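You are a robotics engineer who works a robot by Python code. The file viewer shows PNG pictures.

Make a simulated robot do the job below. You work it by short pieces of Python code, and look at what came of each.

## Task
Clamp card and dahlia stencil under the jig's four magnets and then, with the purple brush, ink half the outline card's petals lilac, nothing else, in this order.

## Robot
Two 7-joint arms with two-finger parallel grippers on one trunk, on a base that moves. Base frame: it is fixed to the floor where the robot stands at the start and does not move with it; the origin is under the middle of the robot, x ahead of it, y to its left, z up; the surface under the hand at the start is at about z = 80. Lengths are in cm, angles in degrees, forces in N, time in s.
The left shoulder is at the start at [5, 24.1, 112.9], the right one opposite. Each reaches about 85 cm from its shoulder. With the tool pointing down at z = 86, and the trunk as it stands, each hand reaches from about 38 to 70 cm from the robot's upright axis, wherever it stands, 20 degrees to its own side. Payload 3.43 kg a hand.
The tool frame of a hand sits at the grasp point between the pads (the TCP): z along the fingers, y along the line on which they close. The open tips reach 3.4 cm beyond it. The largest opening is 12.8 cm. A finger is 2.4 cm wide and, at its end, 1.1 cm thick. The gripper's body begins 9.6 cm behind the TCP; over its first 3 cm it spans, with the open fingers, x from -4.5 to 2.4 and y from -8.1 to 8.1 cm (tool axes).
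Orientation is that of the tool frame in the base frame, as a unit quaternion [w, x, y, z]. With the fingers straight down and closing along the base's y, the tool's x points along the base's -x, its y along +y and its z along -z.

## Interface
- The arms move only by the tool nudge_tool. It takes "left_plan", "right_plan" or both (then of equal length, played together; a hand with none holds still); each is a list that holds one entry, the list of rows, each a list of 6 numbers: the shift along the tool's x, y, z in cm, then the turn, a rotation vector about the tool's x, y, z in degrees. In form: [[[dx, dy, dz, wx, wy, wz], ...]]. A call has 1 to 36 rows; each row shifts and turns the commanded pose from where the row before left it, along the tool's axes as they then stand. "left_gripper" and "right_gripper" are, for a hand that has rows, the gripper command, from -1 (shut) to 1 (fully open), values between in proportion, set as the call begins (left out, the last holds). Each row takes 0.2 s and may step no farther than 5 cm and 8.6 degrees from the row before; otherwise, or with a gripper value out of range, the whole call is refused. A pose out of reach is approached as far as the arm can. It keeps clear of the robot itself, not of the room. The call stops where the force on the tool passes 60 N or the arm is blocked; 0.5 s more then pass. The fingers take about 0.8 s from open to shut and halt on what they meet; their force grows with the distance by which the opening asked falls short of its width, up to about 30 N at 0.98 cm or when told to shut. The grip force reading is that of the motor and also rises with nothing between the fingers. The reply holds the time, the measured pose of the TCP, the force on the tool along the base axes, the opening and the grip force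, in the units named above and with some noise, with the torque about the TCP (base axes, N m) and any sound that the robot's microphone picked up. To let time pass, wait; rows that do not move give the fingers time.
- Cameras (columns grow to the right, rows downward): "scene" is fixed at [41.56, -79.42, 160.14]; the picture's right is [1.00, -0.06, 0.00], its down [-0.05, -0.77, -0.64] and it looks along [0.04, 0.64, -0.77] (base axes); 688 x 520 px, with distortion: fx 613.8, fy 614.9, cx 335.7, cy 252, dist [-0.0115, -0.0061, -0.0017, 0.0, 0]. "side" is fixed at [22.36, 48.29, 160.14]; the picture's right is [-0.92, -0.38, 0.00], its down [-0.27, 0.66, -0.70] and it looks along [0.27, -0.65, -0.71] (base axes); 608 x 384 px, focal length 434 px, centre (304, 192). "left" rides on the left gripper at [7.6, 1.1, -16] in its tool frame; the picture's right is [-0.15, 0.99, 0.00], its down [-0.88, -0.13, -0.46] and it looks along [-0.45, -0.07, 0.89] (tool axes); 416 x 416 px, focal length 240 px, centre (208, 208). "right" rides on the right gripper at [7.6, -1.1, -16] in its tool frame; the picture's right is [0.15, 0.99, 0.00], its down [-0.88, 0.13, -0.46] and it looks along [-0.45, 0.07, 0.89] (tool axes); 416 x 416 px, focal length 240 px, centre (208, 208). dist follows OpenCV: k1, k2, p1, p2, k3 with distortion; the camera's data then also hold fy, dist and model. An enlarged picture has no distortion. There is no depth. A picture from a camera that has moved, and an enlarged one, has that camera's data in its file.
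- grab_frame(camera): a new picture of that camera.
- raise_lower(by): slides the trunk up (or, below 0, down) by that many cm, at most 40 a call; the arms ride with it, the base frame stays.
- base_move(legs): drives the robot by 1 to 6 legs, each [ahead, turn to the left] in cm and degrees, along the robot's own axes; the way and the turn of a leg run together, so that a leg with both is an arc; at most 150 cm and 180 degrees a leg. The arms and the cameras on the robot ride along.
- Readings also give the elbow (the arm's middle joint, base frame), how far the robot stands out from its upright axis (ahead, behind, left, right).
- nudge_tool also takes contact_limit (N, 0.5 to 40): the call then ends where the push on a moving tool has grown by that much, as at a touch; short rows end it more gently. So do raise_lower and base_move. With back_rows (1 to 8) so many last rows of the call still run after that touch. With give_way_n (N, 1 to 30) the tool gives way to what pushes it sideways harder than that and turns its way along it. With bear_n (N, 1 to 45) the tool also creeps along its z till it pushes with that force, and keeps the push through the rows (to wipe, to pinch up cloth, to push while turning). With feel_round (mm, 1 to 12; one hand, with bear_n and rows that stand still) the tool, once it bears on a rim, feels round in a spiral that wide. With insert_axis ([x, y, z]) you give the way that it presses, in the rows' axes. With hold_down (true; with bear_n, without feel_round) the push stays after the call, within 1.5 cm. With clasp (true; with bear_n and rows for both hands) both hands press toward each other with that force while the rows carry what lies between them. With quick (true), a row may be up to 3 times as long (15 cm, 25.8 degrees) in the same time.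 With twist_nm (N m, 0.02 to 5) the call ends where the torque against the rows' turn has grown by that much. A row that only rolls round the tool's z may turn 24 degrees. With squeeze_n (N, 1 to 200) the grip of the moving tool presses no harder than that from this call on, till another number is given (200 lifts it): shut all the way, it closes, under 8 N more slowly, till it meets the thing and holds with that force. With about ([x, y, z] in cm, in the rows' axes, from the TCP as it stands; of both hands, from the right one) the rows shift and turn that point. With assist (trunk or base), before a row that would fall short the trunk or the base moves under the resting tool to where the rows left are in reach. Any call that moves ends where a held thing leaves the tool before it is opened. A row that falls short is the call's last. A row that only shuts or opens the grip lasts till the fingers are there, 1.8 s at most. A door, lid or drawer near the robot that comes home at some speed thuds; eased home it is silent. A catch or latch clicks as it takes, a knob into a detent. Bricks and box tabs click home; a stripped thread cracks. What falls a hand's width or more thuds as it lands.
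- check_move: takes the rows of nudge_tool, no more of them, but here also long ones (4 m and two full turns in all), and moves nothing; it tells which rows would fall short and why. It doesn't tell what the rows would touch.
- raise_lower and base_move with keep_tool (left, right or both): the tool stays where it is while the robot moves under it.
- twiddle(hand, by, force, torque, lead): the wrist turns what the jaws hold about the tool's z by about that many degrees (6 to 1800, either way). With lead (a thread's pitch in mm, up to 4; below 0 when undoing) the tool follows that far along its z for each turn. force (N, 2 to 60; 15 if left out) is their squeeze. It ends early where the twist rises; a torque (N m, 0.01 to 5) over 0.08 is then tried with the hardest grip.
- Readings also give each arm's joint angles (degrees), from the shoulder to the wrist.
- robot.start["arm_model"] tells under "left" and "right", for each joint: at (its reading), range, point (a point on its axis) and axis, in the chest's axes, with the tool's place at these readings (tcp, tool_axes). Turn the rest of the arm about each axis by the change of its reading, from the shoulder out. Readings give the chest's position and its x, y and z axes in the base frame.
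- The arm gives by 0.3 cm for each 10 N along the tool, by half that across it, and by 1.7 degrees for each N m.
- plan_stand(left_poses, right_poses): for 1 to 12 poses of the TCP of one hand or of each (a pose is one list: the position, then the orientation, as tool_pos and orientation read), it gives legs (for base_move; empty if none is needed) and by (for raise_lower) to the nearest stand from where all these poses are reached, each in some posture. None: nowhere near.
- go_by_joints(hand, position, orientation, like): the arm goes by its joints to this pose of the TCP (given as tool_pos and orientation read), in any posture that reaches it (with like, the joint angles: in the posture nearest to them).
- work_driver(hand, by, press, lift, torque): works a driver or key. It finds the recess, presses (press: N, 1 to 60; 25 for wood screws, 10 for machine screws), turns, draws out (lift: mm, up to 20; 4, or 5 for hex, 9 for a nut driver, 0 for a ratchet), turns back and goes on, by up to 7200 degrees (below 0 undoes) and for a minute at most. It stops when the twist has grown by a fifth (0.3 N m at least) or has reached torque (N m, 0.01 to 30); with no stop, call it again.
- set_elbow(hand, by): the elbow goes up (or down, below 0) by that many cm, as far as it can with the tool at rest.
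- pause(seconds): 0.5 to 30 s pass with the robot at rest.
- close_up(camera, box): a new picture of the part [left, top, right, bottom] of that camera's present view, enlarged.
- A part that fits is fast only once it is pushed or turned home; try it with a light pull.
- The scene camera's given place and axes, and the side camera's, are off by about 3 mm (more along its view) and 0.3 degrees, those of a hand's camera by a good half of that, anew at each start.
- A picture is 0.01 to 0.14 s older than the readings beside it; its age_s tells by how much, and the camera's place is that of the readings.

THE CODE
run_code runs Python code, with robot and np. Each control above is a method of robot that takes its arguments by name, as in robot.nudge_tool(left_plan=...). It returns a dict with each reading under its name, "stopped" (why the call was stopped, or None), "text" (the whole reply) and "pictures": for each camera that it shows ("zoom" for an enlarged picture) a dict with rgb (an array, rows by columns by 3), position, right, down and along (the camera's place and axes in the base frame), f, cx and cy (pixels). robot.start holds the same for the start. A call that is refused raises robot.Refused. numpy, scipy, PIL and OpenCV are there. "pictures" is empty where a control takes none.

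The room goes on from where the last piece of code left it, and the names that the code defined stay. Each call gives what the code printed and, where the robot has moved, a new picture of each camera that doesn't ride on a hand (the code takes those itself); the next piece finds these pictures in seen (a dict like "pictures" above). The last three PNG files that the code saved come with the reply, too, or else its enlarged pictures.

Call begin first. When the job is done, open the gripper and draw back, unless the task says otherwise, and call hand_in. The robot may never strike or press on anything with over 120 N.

Request:
begin()

```text
The code runs in /workdir/runs/start0.
time_s: 0.0
left_tool_pos: [30.36, -3.02, 108.95]
left_orientation: [0.0, 0.0, 1.0, 0.0]
left_force: [-0.7, -0.9, 0.2]
left_ft_torque: [-0.01, -0.01, 0.0]
left_gripper_width: 12.77
left_finger_force: 0.0
left_joint angles: [113.3, 7.3, -75.3, 100.8, -63.4, 101.7, -80.7]
left_elbow: [33.54, 26.22, 125.74]
right_tool_pos: [26.84, -34.8, 111.18]
right_orientation: [0.0, 0.001, 1.0, 0.001]
right_force: [-0.1, -0.2, -0.1]
right_ft_torque: [0.0, -0.04, 0.0]
right_gripper_width: 12.82
right_finger_force: 0.2
right_joint angles: [2.7, 107.2, 36.2, 122.7, -52.3, 110.3, -135.0]
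right_elbow: [6.13, -53.28, 123.22]
trunk travel left (down, up): [-30.0, 10.1]
robot x, y, heading: [0.04, 0.1, -0.1]
stands out: [39.6, 28.0, 31.7, 60.4]
chest position: [-0.03, 0.1, 112.96]
chest axes: [[1.0, 0.0, 0.0], [0.0, 1.0, 0.0], [0.0, 0.0, 1.0]]
at 0 s; pictures: scene, side
```

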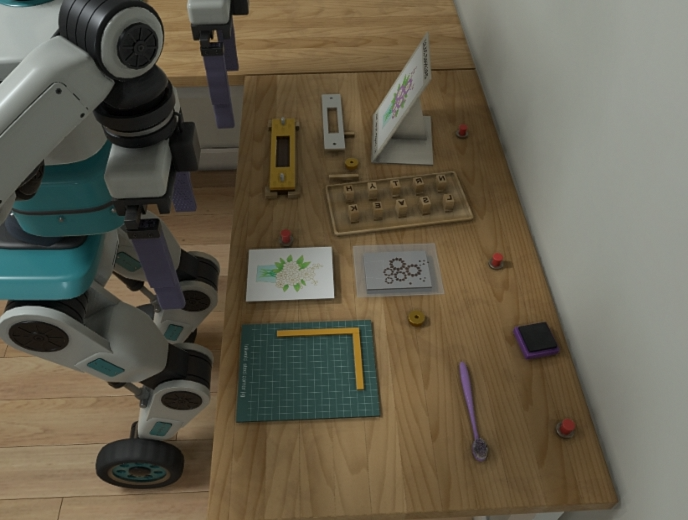

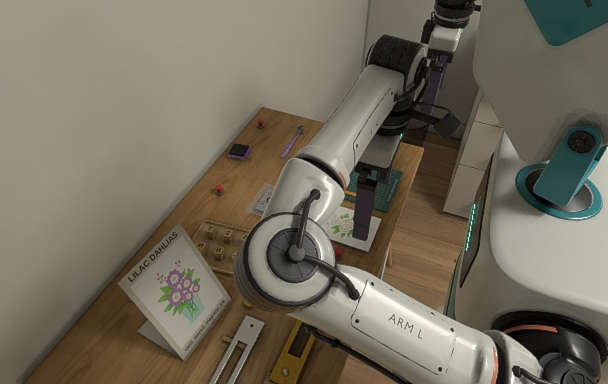

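```python
from PIL import Image
def save(p, name):
    Image.fromarray(p['rgb']).save(name)
r=robot.close_up(camera='scene', box=[230,230,460,430])
save(r['pictures']['zoom'],'a.png')
print({k:v for k,v in r['pictures']['zoom'].items() if k!='rgb'}, r['pictures']['zoom']['rgb'].shape)
r=robot.close_up(camera='side', box=[100,210,260,370])
save(r['pictures']['zoom'],'b.png')
r=robot.close_up(camera='scene', box=[430,300,610,480])
save(r['pictures']['zoom'],'c.png')
print(robot.start.keys())
print(robot.start['arm_model'])
```

```text
{'position': array([ 41.56, -79.42, 160.14]), 'right': array([ 0.9983, -0.0589,  0.    ]), 'down': array([-0.0454, -0.7684, -0.6384]), 'along': array([ 0.0376,  0.6372, -0.7697]), 'f': 1581.7, 'cx': 319.9, 'cy': 56.5, 'age_s': 0.12} (516, 688, 3)
dict_keys(['stopped', 'text', 'time_s', 'left_tool_pos', 'left_orientation', 'left_force', 'left_ft_torque', 'left_gripper_width', 'left_finger_force', 'left_joint angles', 'left_elbow', 'right_tool_pos', 'right_orientation', 'right_force', 'right_ft_torque', 'right_gripper_width', 'right_finger_force', 'right_joint angles', 'right_elbow', 'trunk travel left (down, up)', 'robot x, y, heading', 'stands out', 'chest position', 'chest axes', 'pictures', 'arm_model'])
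{'left': {'at': [113.28, 7.35, -75.32, 100.81, -63.42, 101.68, -80.72], 'range': [[-66.0, 170.0], [-23.0, 147.0], [-147.0, 147.0], [2.0, 144.0], [-164.0, 164.0], [-115.0, 115.0], [-172.0, 172.0]], 'point': [[5.0, 17.68, 0.0], [5.0, 24.12, 0.0], [13.47, 25.3, 3.65], [33.27, 26.16, 12.71], [33.55, 16.78, 15.54], [30.34, -2.94, 19.69], [30.33, -2.94, 14.19]], 'axis': [[0.0, -1.0, 0.0], [-0.3952, 0.0, 0.9186], [-0.9111, -0.1279, -0.3919], [0.4121, -0.2514, -0.8758], [0.1576, 0.9664, -0.2033], [0.987, -0.161, -0.0003], [0.0005, 0.0008, 1.0]], 'slides': [False, False, False, False, False, False, False], 'tcp': [30.33, -2.96, -3.91], 'tool_axes': [[-1.0, -0.0003, 0.0005], [-0.0003, 1.0, -0.0008], [-0.0005, -0.0008, -1.0]]}, 'right': {'at': [2.69, 107.16, 36.2, 122.69, -52.34, 110.31, -134.97], 'range': [[-66.0, 170.0], [-23.0, 147.0], [-147.0, 147.0], [2.0, 144.0], [-164.0, 164.0], [-115.0, 115.0], [-172.0, 172.0]], 'point': [[5.0, -17.67, 0.0], [5.0, -24.11, 0.0], [4.87, -33.0, 2.74], [6.13, -53.39, 10.34], [13.32, -48.44, 14.82], [26.85, -34.93, 21.9], [26.85, -34.92, 16.4]], 'axis': [[0.0, -1.0, 0.0], [-0.9989, 0.0, -0.047], [-0.0139, -0.9555, 0.2947], [-0.6263, 0.238, 0.7424], [0.6635, 0.6627, 0.3472], [-0.7067, 0.7075, 0.0], [0.0001, 0.0001, -1.0]], 'slides': [False, False, False, False, False, False, False], 'tcp': [26.86, -34.92, -1.7], 'tool_axes': [[-1.0, 0.001, -0.0001], [0.001, 1.0, 0.0001], [0.0001, 0.0001, -1.0]]}}
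at 0 s; pictures: a.png, b.png, c.png
```

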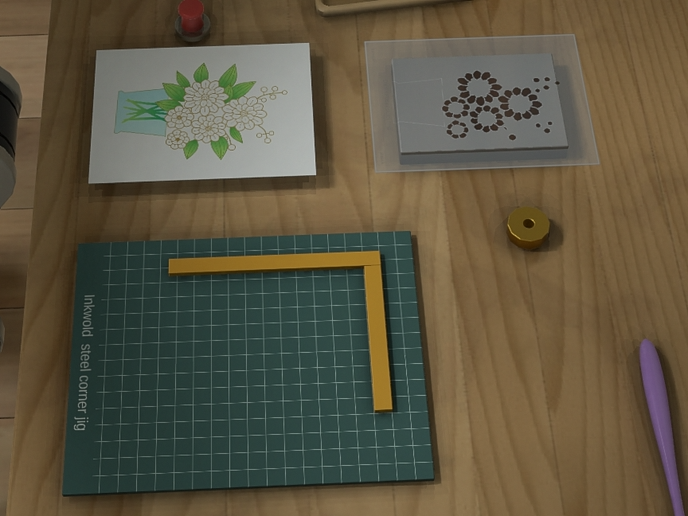

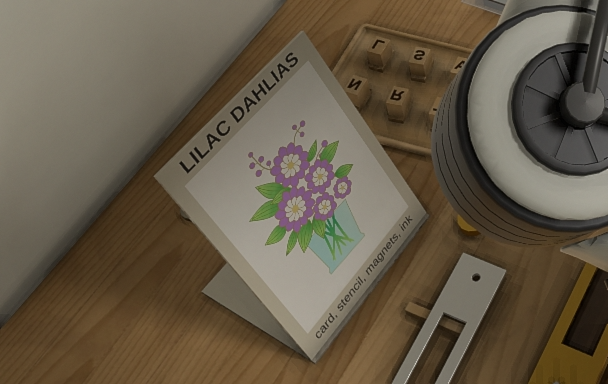

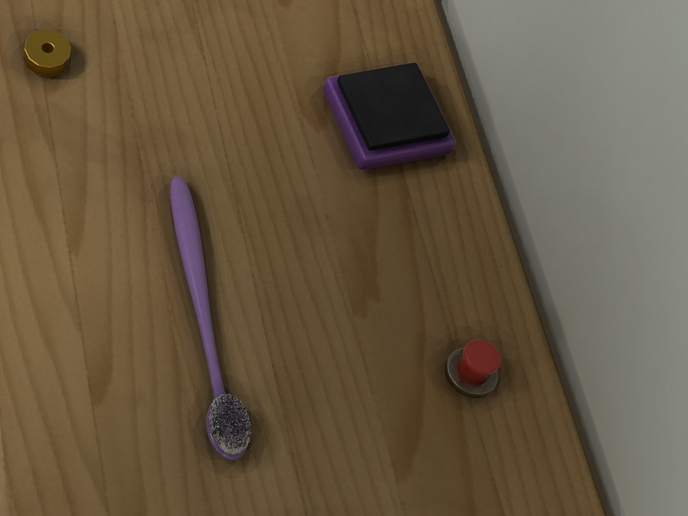

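```python
def zoom(cam, box, name):
    r=robot.close_up(camera=cam, box=box)
    p=r['pictures']['zoom']; save(p,name); return p
zc=zoom('scene',[235,225,350,312],'a.png')
zs=zoom('scene',[340,225,455,312],'b.png')
zb=zoom('scene',[410,355,550,470],'c.png')
```

```text
at 0 s; pictures: a.png, b.png, c.png
```

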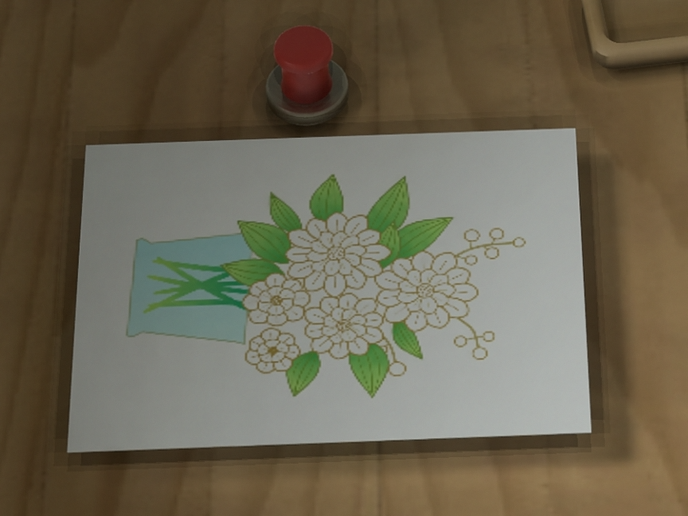

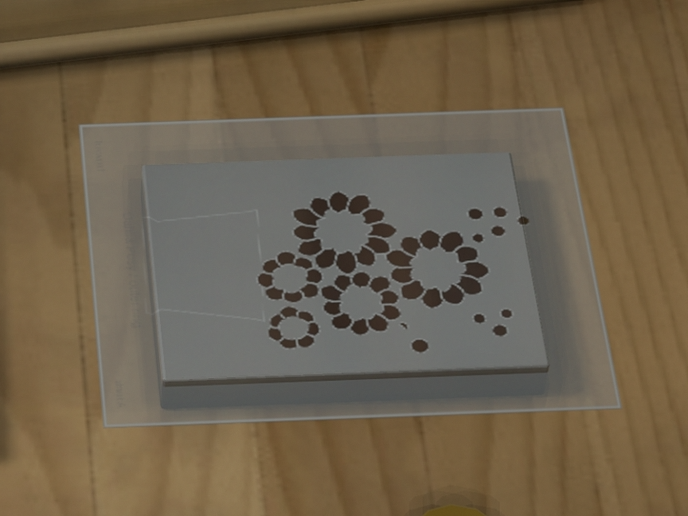

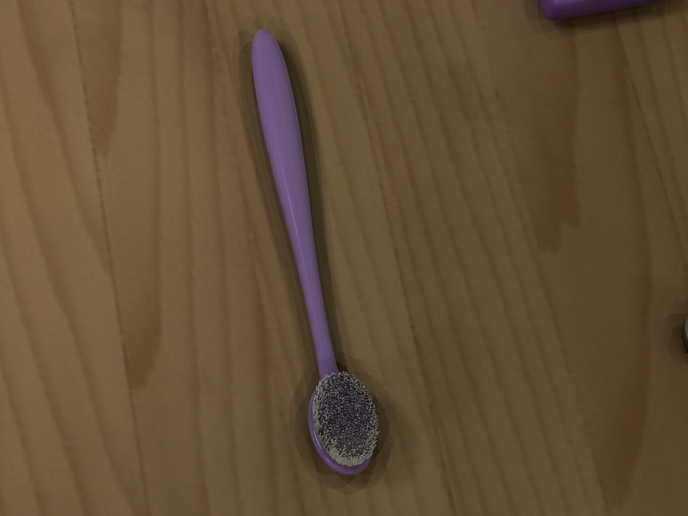

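```python
p=robot.grab_frame(camera='left')['pictures']['left']; save(p,'a.png')
print({k:v for k,v in p.items() if k!='rgb'})
p=robot.grab_frame(camera='right')['pictures']['right']; save(p,'b.png')
z=zoom('side',[200,100,420,270],'c.png')
```

```text
{'position': array([ 22.68,  -1.87, 125.07]), 'right': array([ 1.456e-01,  9.894e-01, -6.000e-04]), 'down': array([ 0.881 , -0.1293,  0.4551]), 'along': array([ 0.4502, -0.0668, -0.8904]), 'f': 239.7, 'cx': 208.0, 'cy': 208.0, 'age_s': 0.117}
at 0 s; pictures: a.png, b.png, c.png
```

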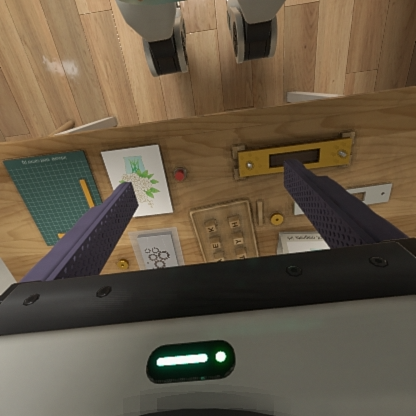

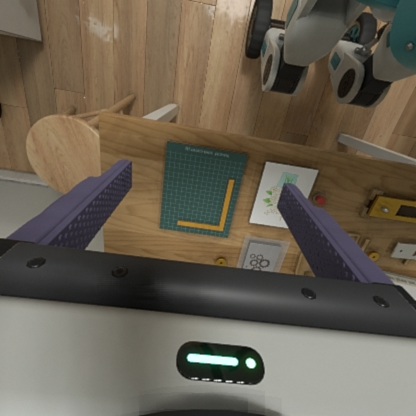

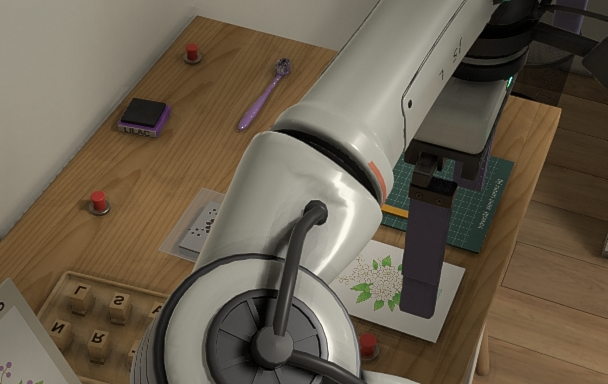

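```python
import cv2
from scipy.spatial.transform import Rotation as Rot
np.set_printoptions(precision=2,suppress=True)
def ray(p,u,v):
    if 'dist' in p and p.get('dist') is not None:
        K=np.array([[p['f'],0,p['cx']],[0,p.get('fy',p['f']),p['cy']],[0,0,1]])
        x,y=cv2.undistortPoints(np.array([[[u,v]]],float),K,np.array(p['dist'],float))[0,0]
    else:
        x=(u-p['cx'])/p['f']; y=(v-p['cy'])/p['f']
    d=np.array(p['along'])+x*np.array(p['right'])+y*np.array(p['down'])
    return np.array(p['position'],float), d/np.linalg.norm(d)
def onz(p,u,v,z):
    o,d=ray(p,u,v); return o+d*(z-o[2])/d[2]
def tri(*obs):
    A=np.zeros((3,3));b=np.zeros(3);rs=[]
    for p,u,v in obs:
        o,d=ray(p,u,v);M=np.eye(3)-np.outer(d,d);A+=M;b+=M@o;rs.append((o,M))
    X=np.linalg.solve(A,b)
    return X,[round(float(np.linalg.norm(M@(X-o))),2) for o,M in rs]
def proj(p,X):
    d=np.array(X)-p['position']; z=d@p['along']
    return np.array([p['cx']+p['f']*(d@p['right'])/z, p['cy']+p['f']*(d@p['down'])/z])
S0=robot.start['pictures']['scene']
print({k:v for k,v in S0.items() if k!='rgb'})
zside=z
print('card')
print(tri((zc,68,452),(zside,465,267)))
print(tri((zc,86,145),(zside,435,342)))
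for uv in [(86,145),(575,128),(591,432),(68,452)]: print(onz(zc,*uv,81.5))
print('stencil')
print(tri((zs,620,407),(zside,202,187)))
print(tri((zs,563,109),(zside,159,250)))
for uv in [(80,125),(563,109),(620,407),(105,426)]: print(onz(zs,*uv,81.5))
print('riser', onz(zs,162,382,81.5), onz(zs,162,408,80))
print('magnet', tri((zc,304,47),(zside,369,338)))
print('brush', tri((zb,263,32),(zside,241,129)), tri((zb,345,418),(zside,284,63)))
for n,uv in dict(m1=(286,240),m2=(462,134),m3=(497,264),m4=(565,430),ink=(537,340),jigA=(241,324),jigB=(373,320),jigC=(381,416),jigD=(236,421),tab1=(243,76),tab2=(474,68),tab3=(619,506),tab4=(208,519)).items(): print(n,onz(S0,*uv,80))
```

```text
{'position': array([ 41.56, -79.42, 160.14]), 'right': array([ 1.  , -0.06,  0.  ]), 'down': array([-0.05, -0.77, -0.64]), 'along': array([ 0.04,  0.64, -0.77]), 'f': 613.8, 'cx': 335.7, 'cy': 252.0, 'fy': 614.9, 'dist': array([-0.01, -0.01, -0.  ,  0.  ,  0.  ]), 'model': 'radial', 'age_s': 0.12}
card
(array([ 31.2 , -23.06,  81.02]), [0.43, 0.43])
(array([ 31.33, -12.34,  80.88]), [0.43, 0.43])
[ 30.99 -12.93  81.5 ]
[ 44.75 -13.12  81.5 ]
[ 44.6  -23.63  81.5 ]
[ 30.84 -23.46  81.5 ]
stencil
(array([ 62.57, -23.28,  80.96]), [0.47, 0.47])
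(array([ 62.69, -12.72,  80.86]), [0.39, 0.39])
[ 48.39 -13.22  81.5 ]
[ 62.12 -13.44  81.5 ]
[ 61.95 -23.84  81.5 ]
[ 48.25 -23.65  81.5 ]
riser [ 49.89 -22.31  81.5 ] [ 49.97 -22.08  80.  ]
magnet (array([37.5 , -9.68, 81.67]), [0.36, 0.36])
brush (array([ 63.21, -35.24,  80.13]), [0.35, 0.35]) (array([ 63.  , -48.71,  80.99]), [0.4, 0.4])
m1 [37.08 -9.89 80.  ]
m2 [72.74 16.23 80.  ]
m3 [ 72.22 -17.27  80.  ]
m4 [ 75.01 -46.58  80.  ]
ink [ 74.97 -32.21  80.  ]
jigA [ 30.   -26.64  80.  ]
jigB [ 50.46 -27.11  80.  ]
jigC [ 50.02 -42.99  80.  ]
jigD [ 29.91 -42.56  80.  ]
tab1 [27.88 38.8  80.  ]
tab2 [79.82 38.82 80.  ]
tab3 [ 78.91 -57.    80.  ]
tab4 [ 26.97 -55.42  80.  ]
at 0 s; pictures: none, as the robot has not moved
```

```python
ST=dict(robot.start)
def upd(r):
    for k,v in r.items():
        if k not in('pictures',): ST[k]=v
    return r
def q2R(q): return Rot.from_quat([q[1],q[2],q[3],q[0]])
def R2q(R):
    q=R.as_quat(); return [float(q[3]),float(q[0]),float(q[1]),float(q[2])]
def pose(h): return np.array(ST[h+'_tool_pos'],float), q2R(ST[h+'_orientation'])
DOWN=q2R([0,0,1,0])
def Rz(a): return Rot.from_euler('z',a,degrees=True)
def Ry(a): return Rot.from_euler('y',a,degrees=True)
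def Rx(a): return Rot.from_euler('x',a,degrees=True)
def mkrows(p0,R0,wps,step=3.5,rstep=7,n=None):
    rows=[]
    for p1,R1 in wps:
        p1=np.array(p1,float)
        rv=(R0.inv()*R1).as_rotvec()
        k=n or max(1,int(np.ceil(max(np.linalg.norm(p1-p0)/step,np.degrees(np.linalg.norm(rv))/rstep))))
        for i in range(k):
            Ri=R0*Rot.from_rotvec(rv*i/k)
            rows.append([float(x) for x in list(Ri.inv().apply((p1-p0)/k))+list(np.degrees(rv/k))])
        p0,R0=p1,R1
    return rows
def brief(h,r=None):
    p,R=pose(h)
    print(h,'pos',p,'z',R.apply([0,0,1]),'y',R.apply([0,1,0]),'F',ST[h+'_force'],'w',ST[h+'_gripper_width'],'gf',ST[h+'_finger_force'],'stop:',ST.get('stopped'),'t',ST['time_s'])
def path(h,wps,step=3.5,rstep=7,grip=None,quiet=False,tail=0,**kw):
    p0,R0=pose(h)
    rows=mkrows(p0,R0,wps,step,rstep)+[[0.]*6]*tail
    for i in range(0,len(rows),36):
        a={h+'_plan':[rows[i:i+36]]}
        if grip is not None: a[h+'_gripper']=grip
        r=upd(robot.nudge_tool(**a,**kw))
        if r['stopped']: break
    if not quiet: brief(h)
    return r
def move(h,p=None,R=None,**kw):
    p0,R0=pose(h)
    return path(h,[(p0 if p is None else p,R0 if R is None else R)],**kw)
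def chk(h,wps):
    p0,R0=pose(h)
    rows=mkrows(p0,R0,wps,step=1000,rstep=1000)
    r=robot.check_move(**{h+'_plan':[rows]}); print(r['text']); return r
def grip(h,g,n=5,**kw):
    r=upd(robot.nudge_tool(**{h+'_plan':[[[0.]*6]*n],h+'_gripper':g},**kw)); brief(h); return r
def gw(w): return float(np.clip(w/12.8*2-1,-1,1))
def shot(c,name=None):
    p=robot.grab_frame(camera=c)['pictures'][c]
    if name: save(p,name)
    return p
print('wheel',onz(S0,140,470,8))
chk('left',[([36,20,112],DOWN)])
chk('right',[([44,-24,100],DOWN)])
r=move('left',[36,20,112],DOWN)
print(r['text'])
r=move('right',[44,-24,100],DOWN)
p1=shot('right','a.png')
```

```text
wheel [ -3.94 -21.11   8.  ]
every row is in reach
every row is in reach
left pos [ 36.    19.95 112.13] z [ 0.   -0.01 -1.  ] y [ 0.    1.   -0.01] F [-0.2, -1.2, 0.5] w 12.77 gf 0.0 stop: None t 1.9
time_s: 1.9
left_tool_pos: [36.0, 19.95, 112.13]
left_orientation: [0.0, 0.0, 1.0, -0.003]
left_force: [-0.2, -1.2, 0.5]
left_ft_torque: [0.0, -0.02, 0.01]
left_gripper_width: 12.77
left_finger_force: 0.0
left_joint angles: [126.7, 47.4, -90.3, 108.9, -56.8, 106.1, -113.8]
left_elbow: [22.72, 45.54, 126.13]
right_tool_pos: [26.83, -34.81, 111.18]
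right_orientation: [0.0, 0.001, 1.0, 0.001]
right_force: [0.4, -0.1, 0.0]
right_ft_torque: [0.0, -0.01, 0.0]
right_gripper_width: 12.82
right_finger_force: 0.1
right_joint angles: [2.7, 107.2, 36.2, 122.7, -52.3, 110.3, -135.0]
right_elbow: [6.13, -53.28, 123.22]
left joints allow a turn about the tool's z of: [60.0, -310.0]
trunk travel left (down, up): [-30.0, 10.1]
robot x, y, heading: [0.04, 0.1, -0.1]
stands out: [40.5, 28.0, 51.6, 60.4]
chest position: [-0.04, 0.09, 112.93]
chest axes: [[1.0, 0.0, 0.0001], [0.0, 1.0, 0.0001], [-0.0001, -0.0001, 1.0]]
right pos [ 44.15 -24.27  99.84] z [-0. -0. -1.] y [-0.  1.  0.] F [0.9, 0.7, 0.4] w 12.82 gf 0.0 stop: None t 3.8
at 4 s; pictures: scene, side, a.png
```

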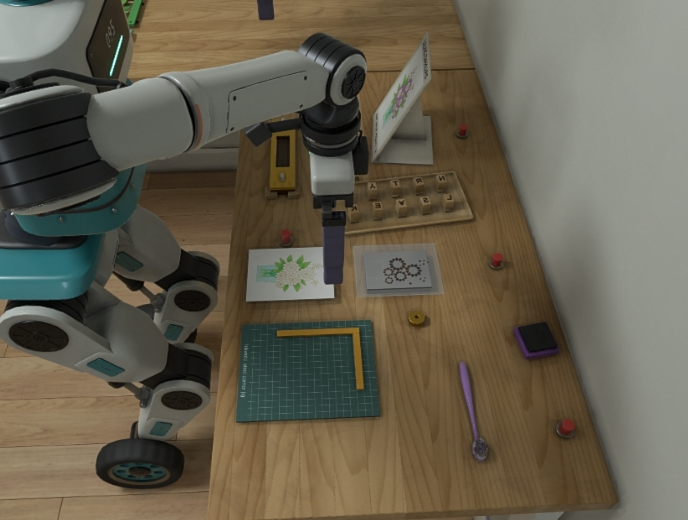

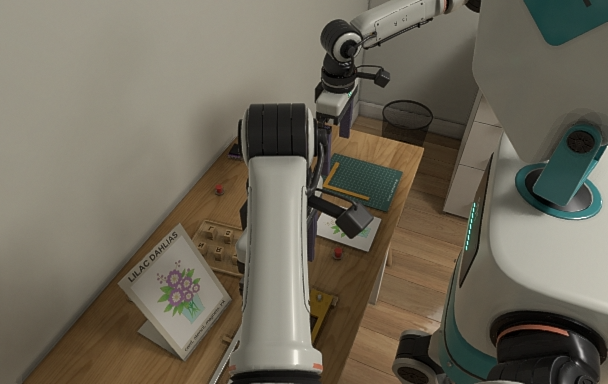

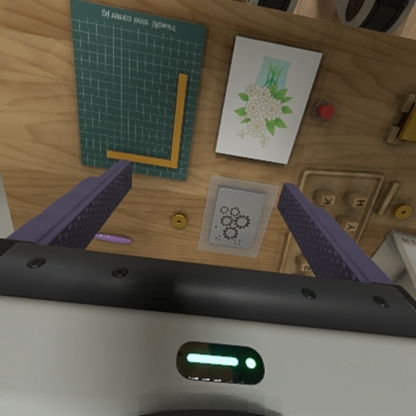

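```python
A_card=zoom('right',[195,25,345,175],'a.png')
A_jig=zoom('right',[45,0,235,190],'b.png')
A_st=zoom('right',[190,165,295,270],'c.png')
print(A_card['rgb'].shape)
```

```text
(416, 416, 3)
at 4 s; pictures: a.png, b.png, c.png
```

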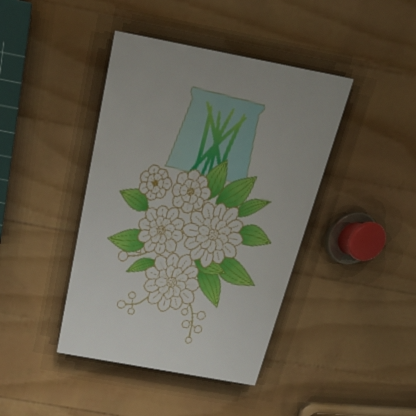

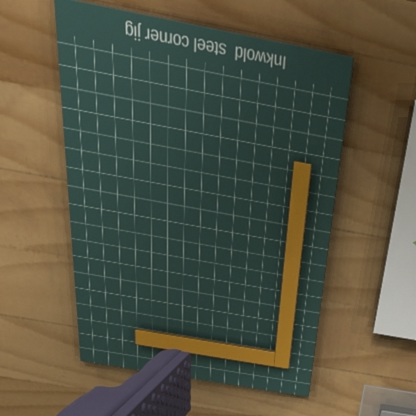

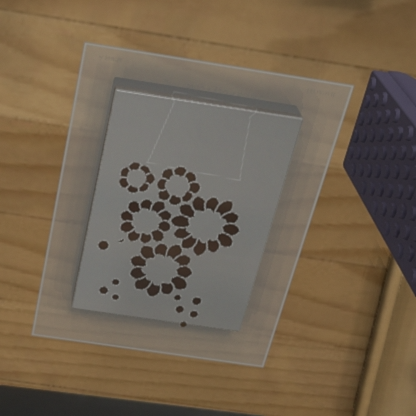

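```python
zj=zoom('scene',[228,305,388,425],'a.png')
for a,b in zip([(115,31),(353,78),(255,385),(57,353)],[(68,452),(86,145),(575,128),(591,432)]):
    print('card',tri((A_card,*a),(zc,*b)), onz(A_card,*a,81.2))
for a,b in zip([(85,43),(353,87),(264,367),(33,335)],[(105,426),(80,125),(563,109),(620,407)]):
    print('st',tri((A_st,*a),(zs,*b)), onz(A_st,*a,81.2))
print('riser top',tri((A_st,114,89),(zs,162,382)),'bot',tri((A_st,117,77),(zs,162,408)))
print('mag',tri((A_card,364,241),(zc,304,47)))
```

```text
card (array([ 30.69, -22.7 ,  80.43]), [0.01, 0.01]) [ 30.81 -22.75  81.2 ]
card (array([ 30.76, -11.63,  79.97]), [0.02, 0.02]) [ 30.94 -12.1   81.2 ]
card (array([ 44.95, -12.07,  80.39]), [0.18, 0.18]) [ 44.92 -12.28  81.2 ]
card (array([ 44.77, -22.99,  80.69]), [0.14, 0.14]) [ 44.79 -22.98  81.2 ]
st (array([ 48.43, -23.04,  80.74]), [0.13, 0.13]) [ 48.41 -23.02  81.2 ]
st (array([ 48.64, -12.31,  80.63]), [0.21, 0.21]) [ 48.64 -12.4   81.2 ]
st (array([ 62.45, -12.69,  80.95]), [0.26, 0.26]) [ 62.52 -12.57  81.2 ]
st (array([ 62.24, -23.31,  80.99]), [0.2, 0.2]) [ 62.3  -23.21  81.2 ]
riser top (array([ 50.12, -21.63,  80.72]), [0.17, 0.17]) bot (array([ 50.19, -21.43,  79.23]), [0.16, 0.16])
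mag (array([37.17, -9.04, 80.88]), [0.07, 0.07])
at 4 s; pictures: a.png
```

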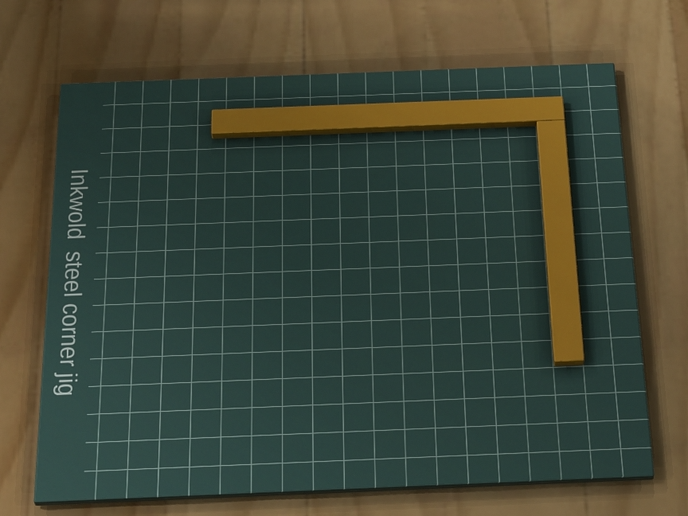

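```python
import time
def mosaic(h,rows=(0,260),cols=(0,416),T=130):
    tiles=[]
    for v in range(rows[0],rows[1],T):
        for u in range(cols[0],cols[1],T):
            u=min(u,416-T); v=min(v,416-T)
            tiles.append(robot.close_up(camera=h,box=[u,v,u+T,v+T])['pictures']['zoom'])
    f=np.mean([t['f'] for t in tiles]); s=f/239.7
    W=int(round(416*s)); img=np.zeros((W,W,3),np.uint8); c=W/2
    for t in tiles:
        M=np.array([[1,0,c-t['cx']],[0,1,c-t['cy']]],float)
        w=cv2.warpAffine(t['rgb'],M,(W,W),flags=cv2.INTER_LINEAR,borderMode=cv2.BORDER_REPLICATE)
        m=cv2.warpAffine(np.ones(t['rgb'].shape[:2],np.uint8),M,(W,W),flags=cv2.INTER_NEAREST)>0
        img[m]=w[m]
    p=dict(rgb=img,f=f,cx=c,cy=c,hand=h)
    for k in('position','right','down','along'): p[k]=np.mean([t[k] for t in tiles],axis=0)
    p['spread']=np.std([t['position'] for t in tiles],axis=0)
    return p
t=time.time()
V=[mosaic('right')]
print(time.time()-t, V[0]['f'],V[0]['spread'])
save(V[0],'a.png')
for p,R in [([44,-33,97],Rz(-30)*DOWN),([50,-18,96],Rz(35)*DOWN),([54,-34,96],DOWN),([38,-20,95],Rz(-10)*DOWN),([45,-30,96],Rz(80)*DOWN),([45,-20,96],Rz(-70)*DOWN)]:
    chk('right',[(p,R)])
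```

```text
5.263133525848389 767.0 [0. 0. 0.]
every row is in reach
every row is in reach
every row is in reach
every row is in reach
right hand would fall short: row 1 (row 1: joint 1, 7 at its end (1 is at the shoulder); short by 3.4 cm and 39.0 degrees; another posture of the arm reaches the last pose; with assist the robot looks for a place from which the rows are in reach)
every row is in reach
at 4 s; pictures: scene, side, a.png
```

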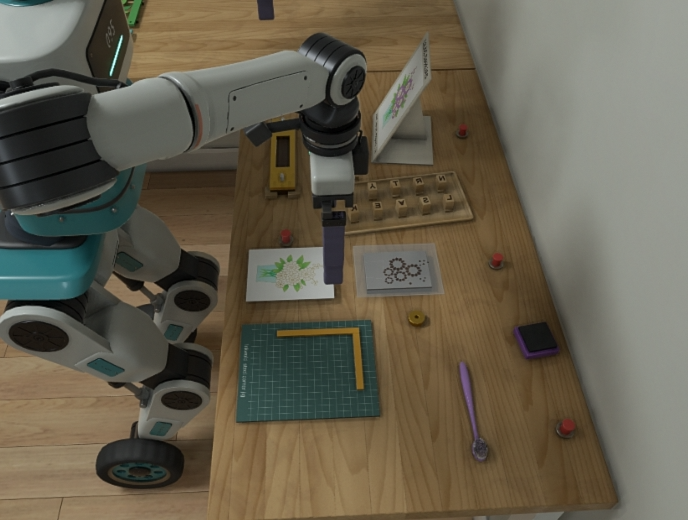

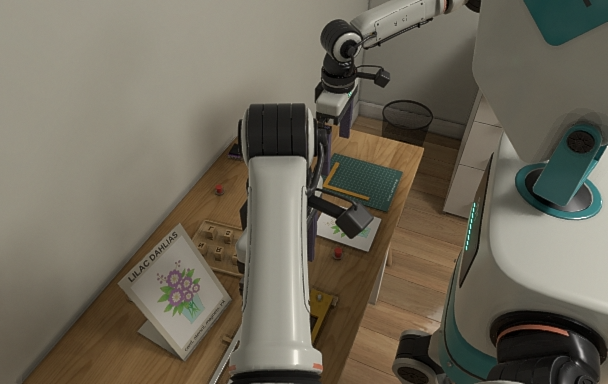

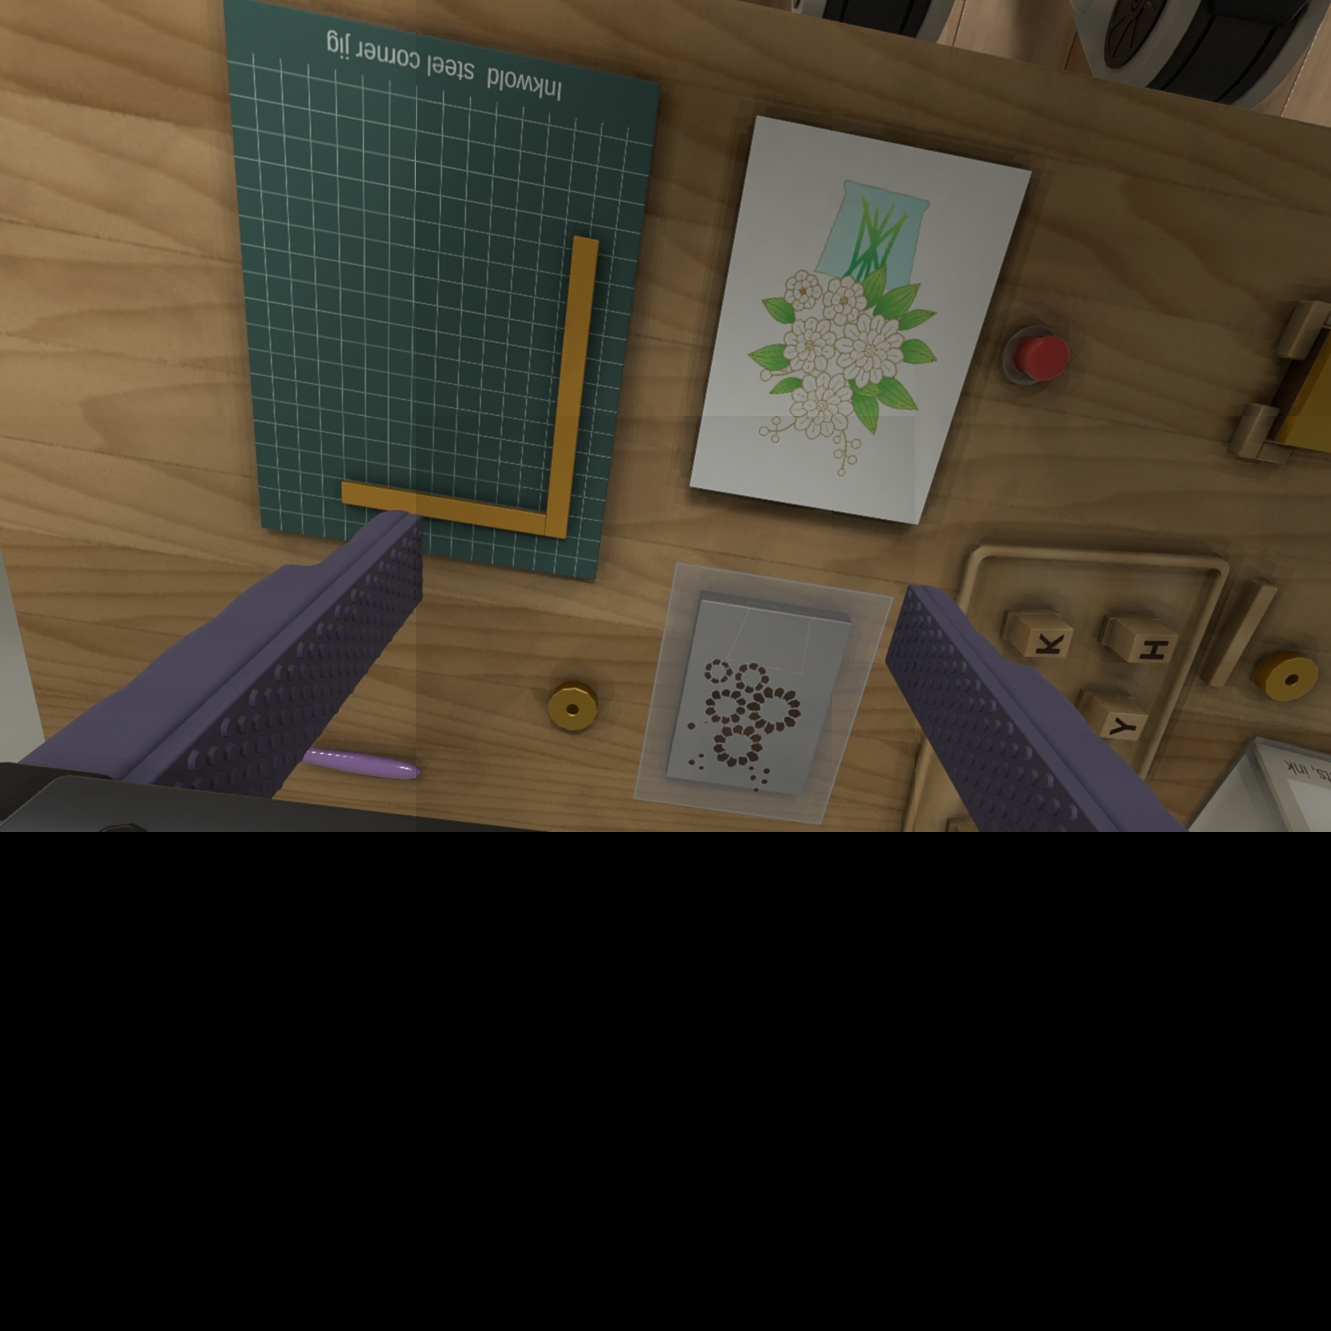

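```python
def mos(h,name=None,rows=(0,278),T=139):
    p=mosaic(h,rows=rows,cols=(0,416),T=T)
    p['rgb']=p['rgb'][:int(rows[1]*p['f']/239.7)]
    p['tp'],p['tR']=pose(h)
    if name: save(p,name)
    return p
V[0]['rgb']=V[0]['rgb'][:830]; V[0]['tp'],V[0]['tR']=pose('right')
for i,(p,R) in enumerate([([44,-33,96],Rz(-30)*DOWN),([54,-32,95],DOWN),([50,-20,95],Rz(30)*DOWN),([38,-20,94],Rz(-10)*DOWN),([45,-22,95],Rz(-70)*DOWN)]):
    move('right',p,R,tail=2)
    V.append(mos('right','v%d.png'%(i+1)))
```

```text
right pos [ 43.76 -32.86  96.07] z [ 0.  0. -1.] y [0.51 0.86 0.  ] F [0.0, 0.0, 0.3] w 12.82 gf 0.0 stop: None t 5.2
right pos [ 54.07 -31.73  95.01] z [-0.01  0.   -1.  ] y [-0.01  1.    0.  ] F [-1.2, 0.0, 0.2] w 12.82 gf 0.0 stop: None t 6.8
right pos [ 49.89 -20.29  94.92] z [ 0.01 -0.01 -1.  ] y [-0.5   0.87 -0.01] F [-0.3, -0.1, 1.0] w 12.82 gf 0.1 stop: None t 8.3
right pos [ 38.1  -19.84  94.02] z [-0.01 -0.   -1.  ] y [ 0.17  0.98 -0.  ] F [-0.3, -0.6, 0.7] w 12.82 gf 0.1 stop: None t 10.0
right pos [ 44.99 -22.08  95.08] z [ 0.01  0.   -1.  ] y [0.94 0.34 0.01] F [-0.6, 0.2, 0.1] w 12.82 gf 0.1 stop: None t 12.3
at 12 s; pictures: scene, side, v3.png, v4.png, v5.png
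```

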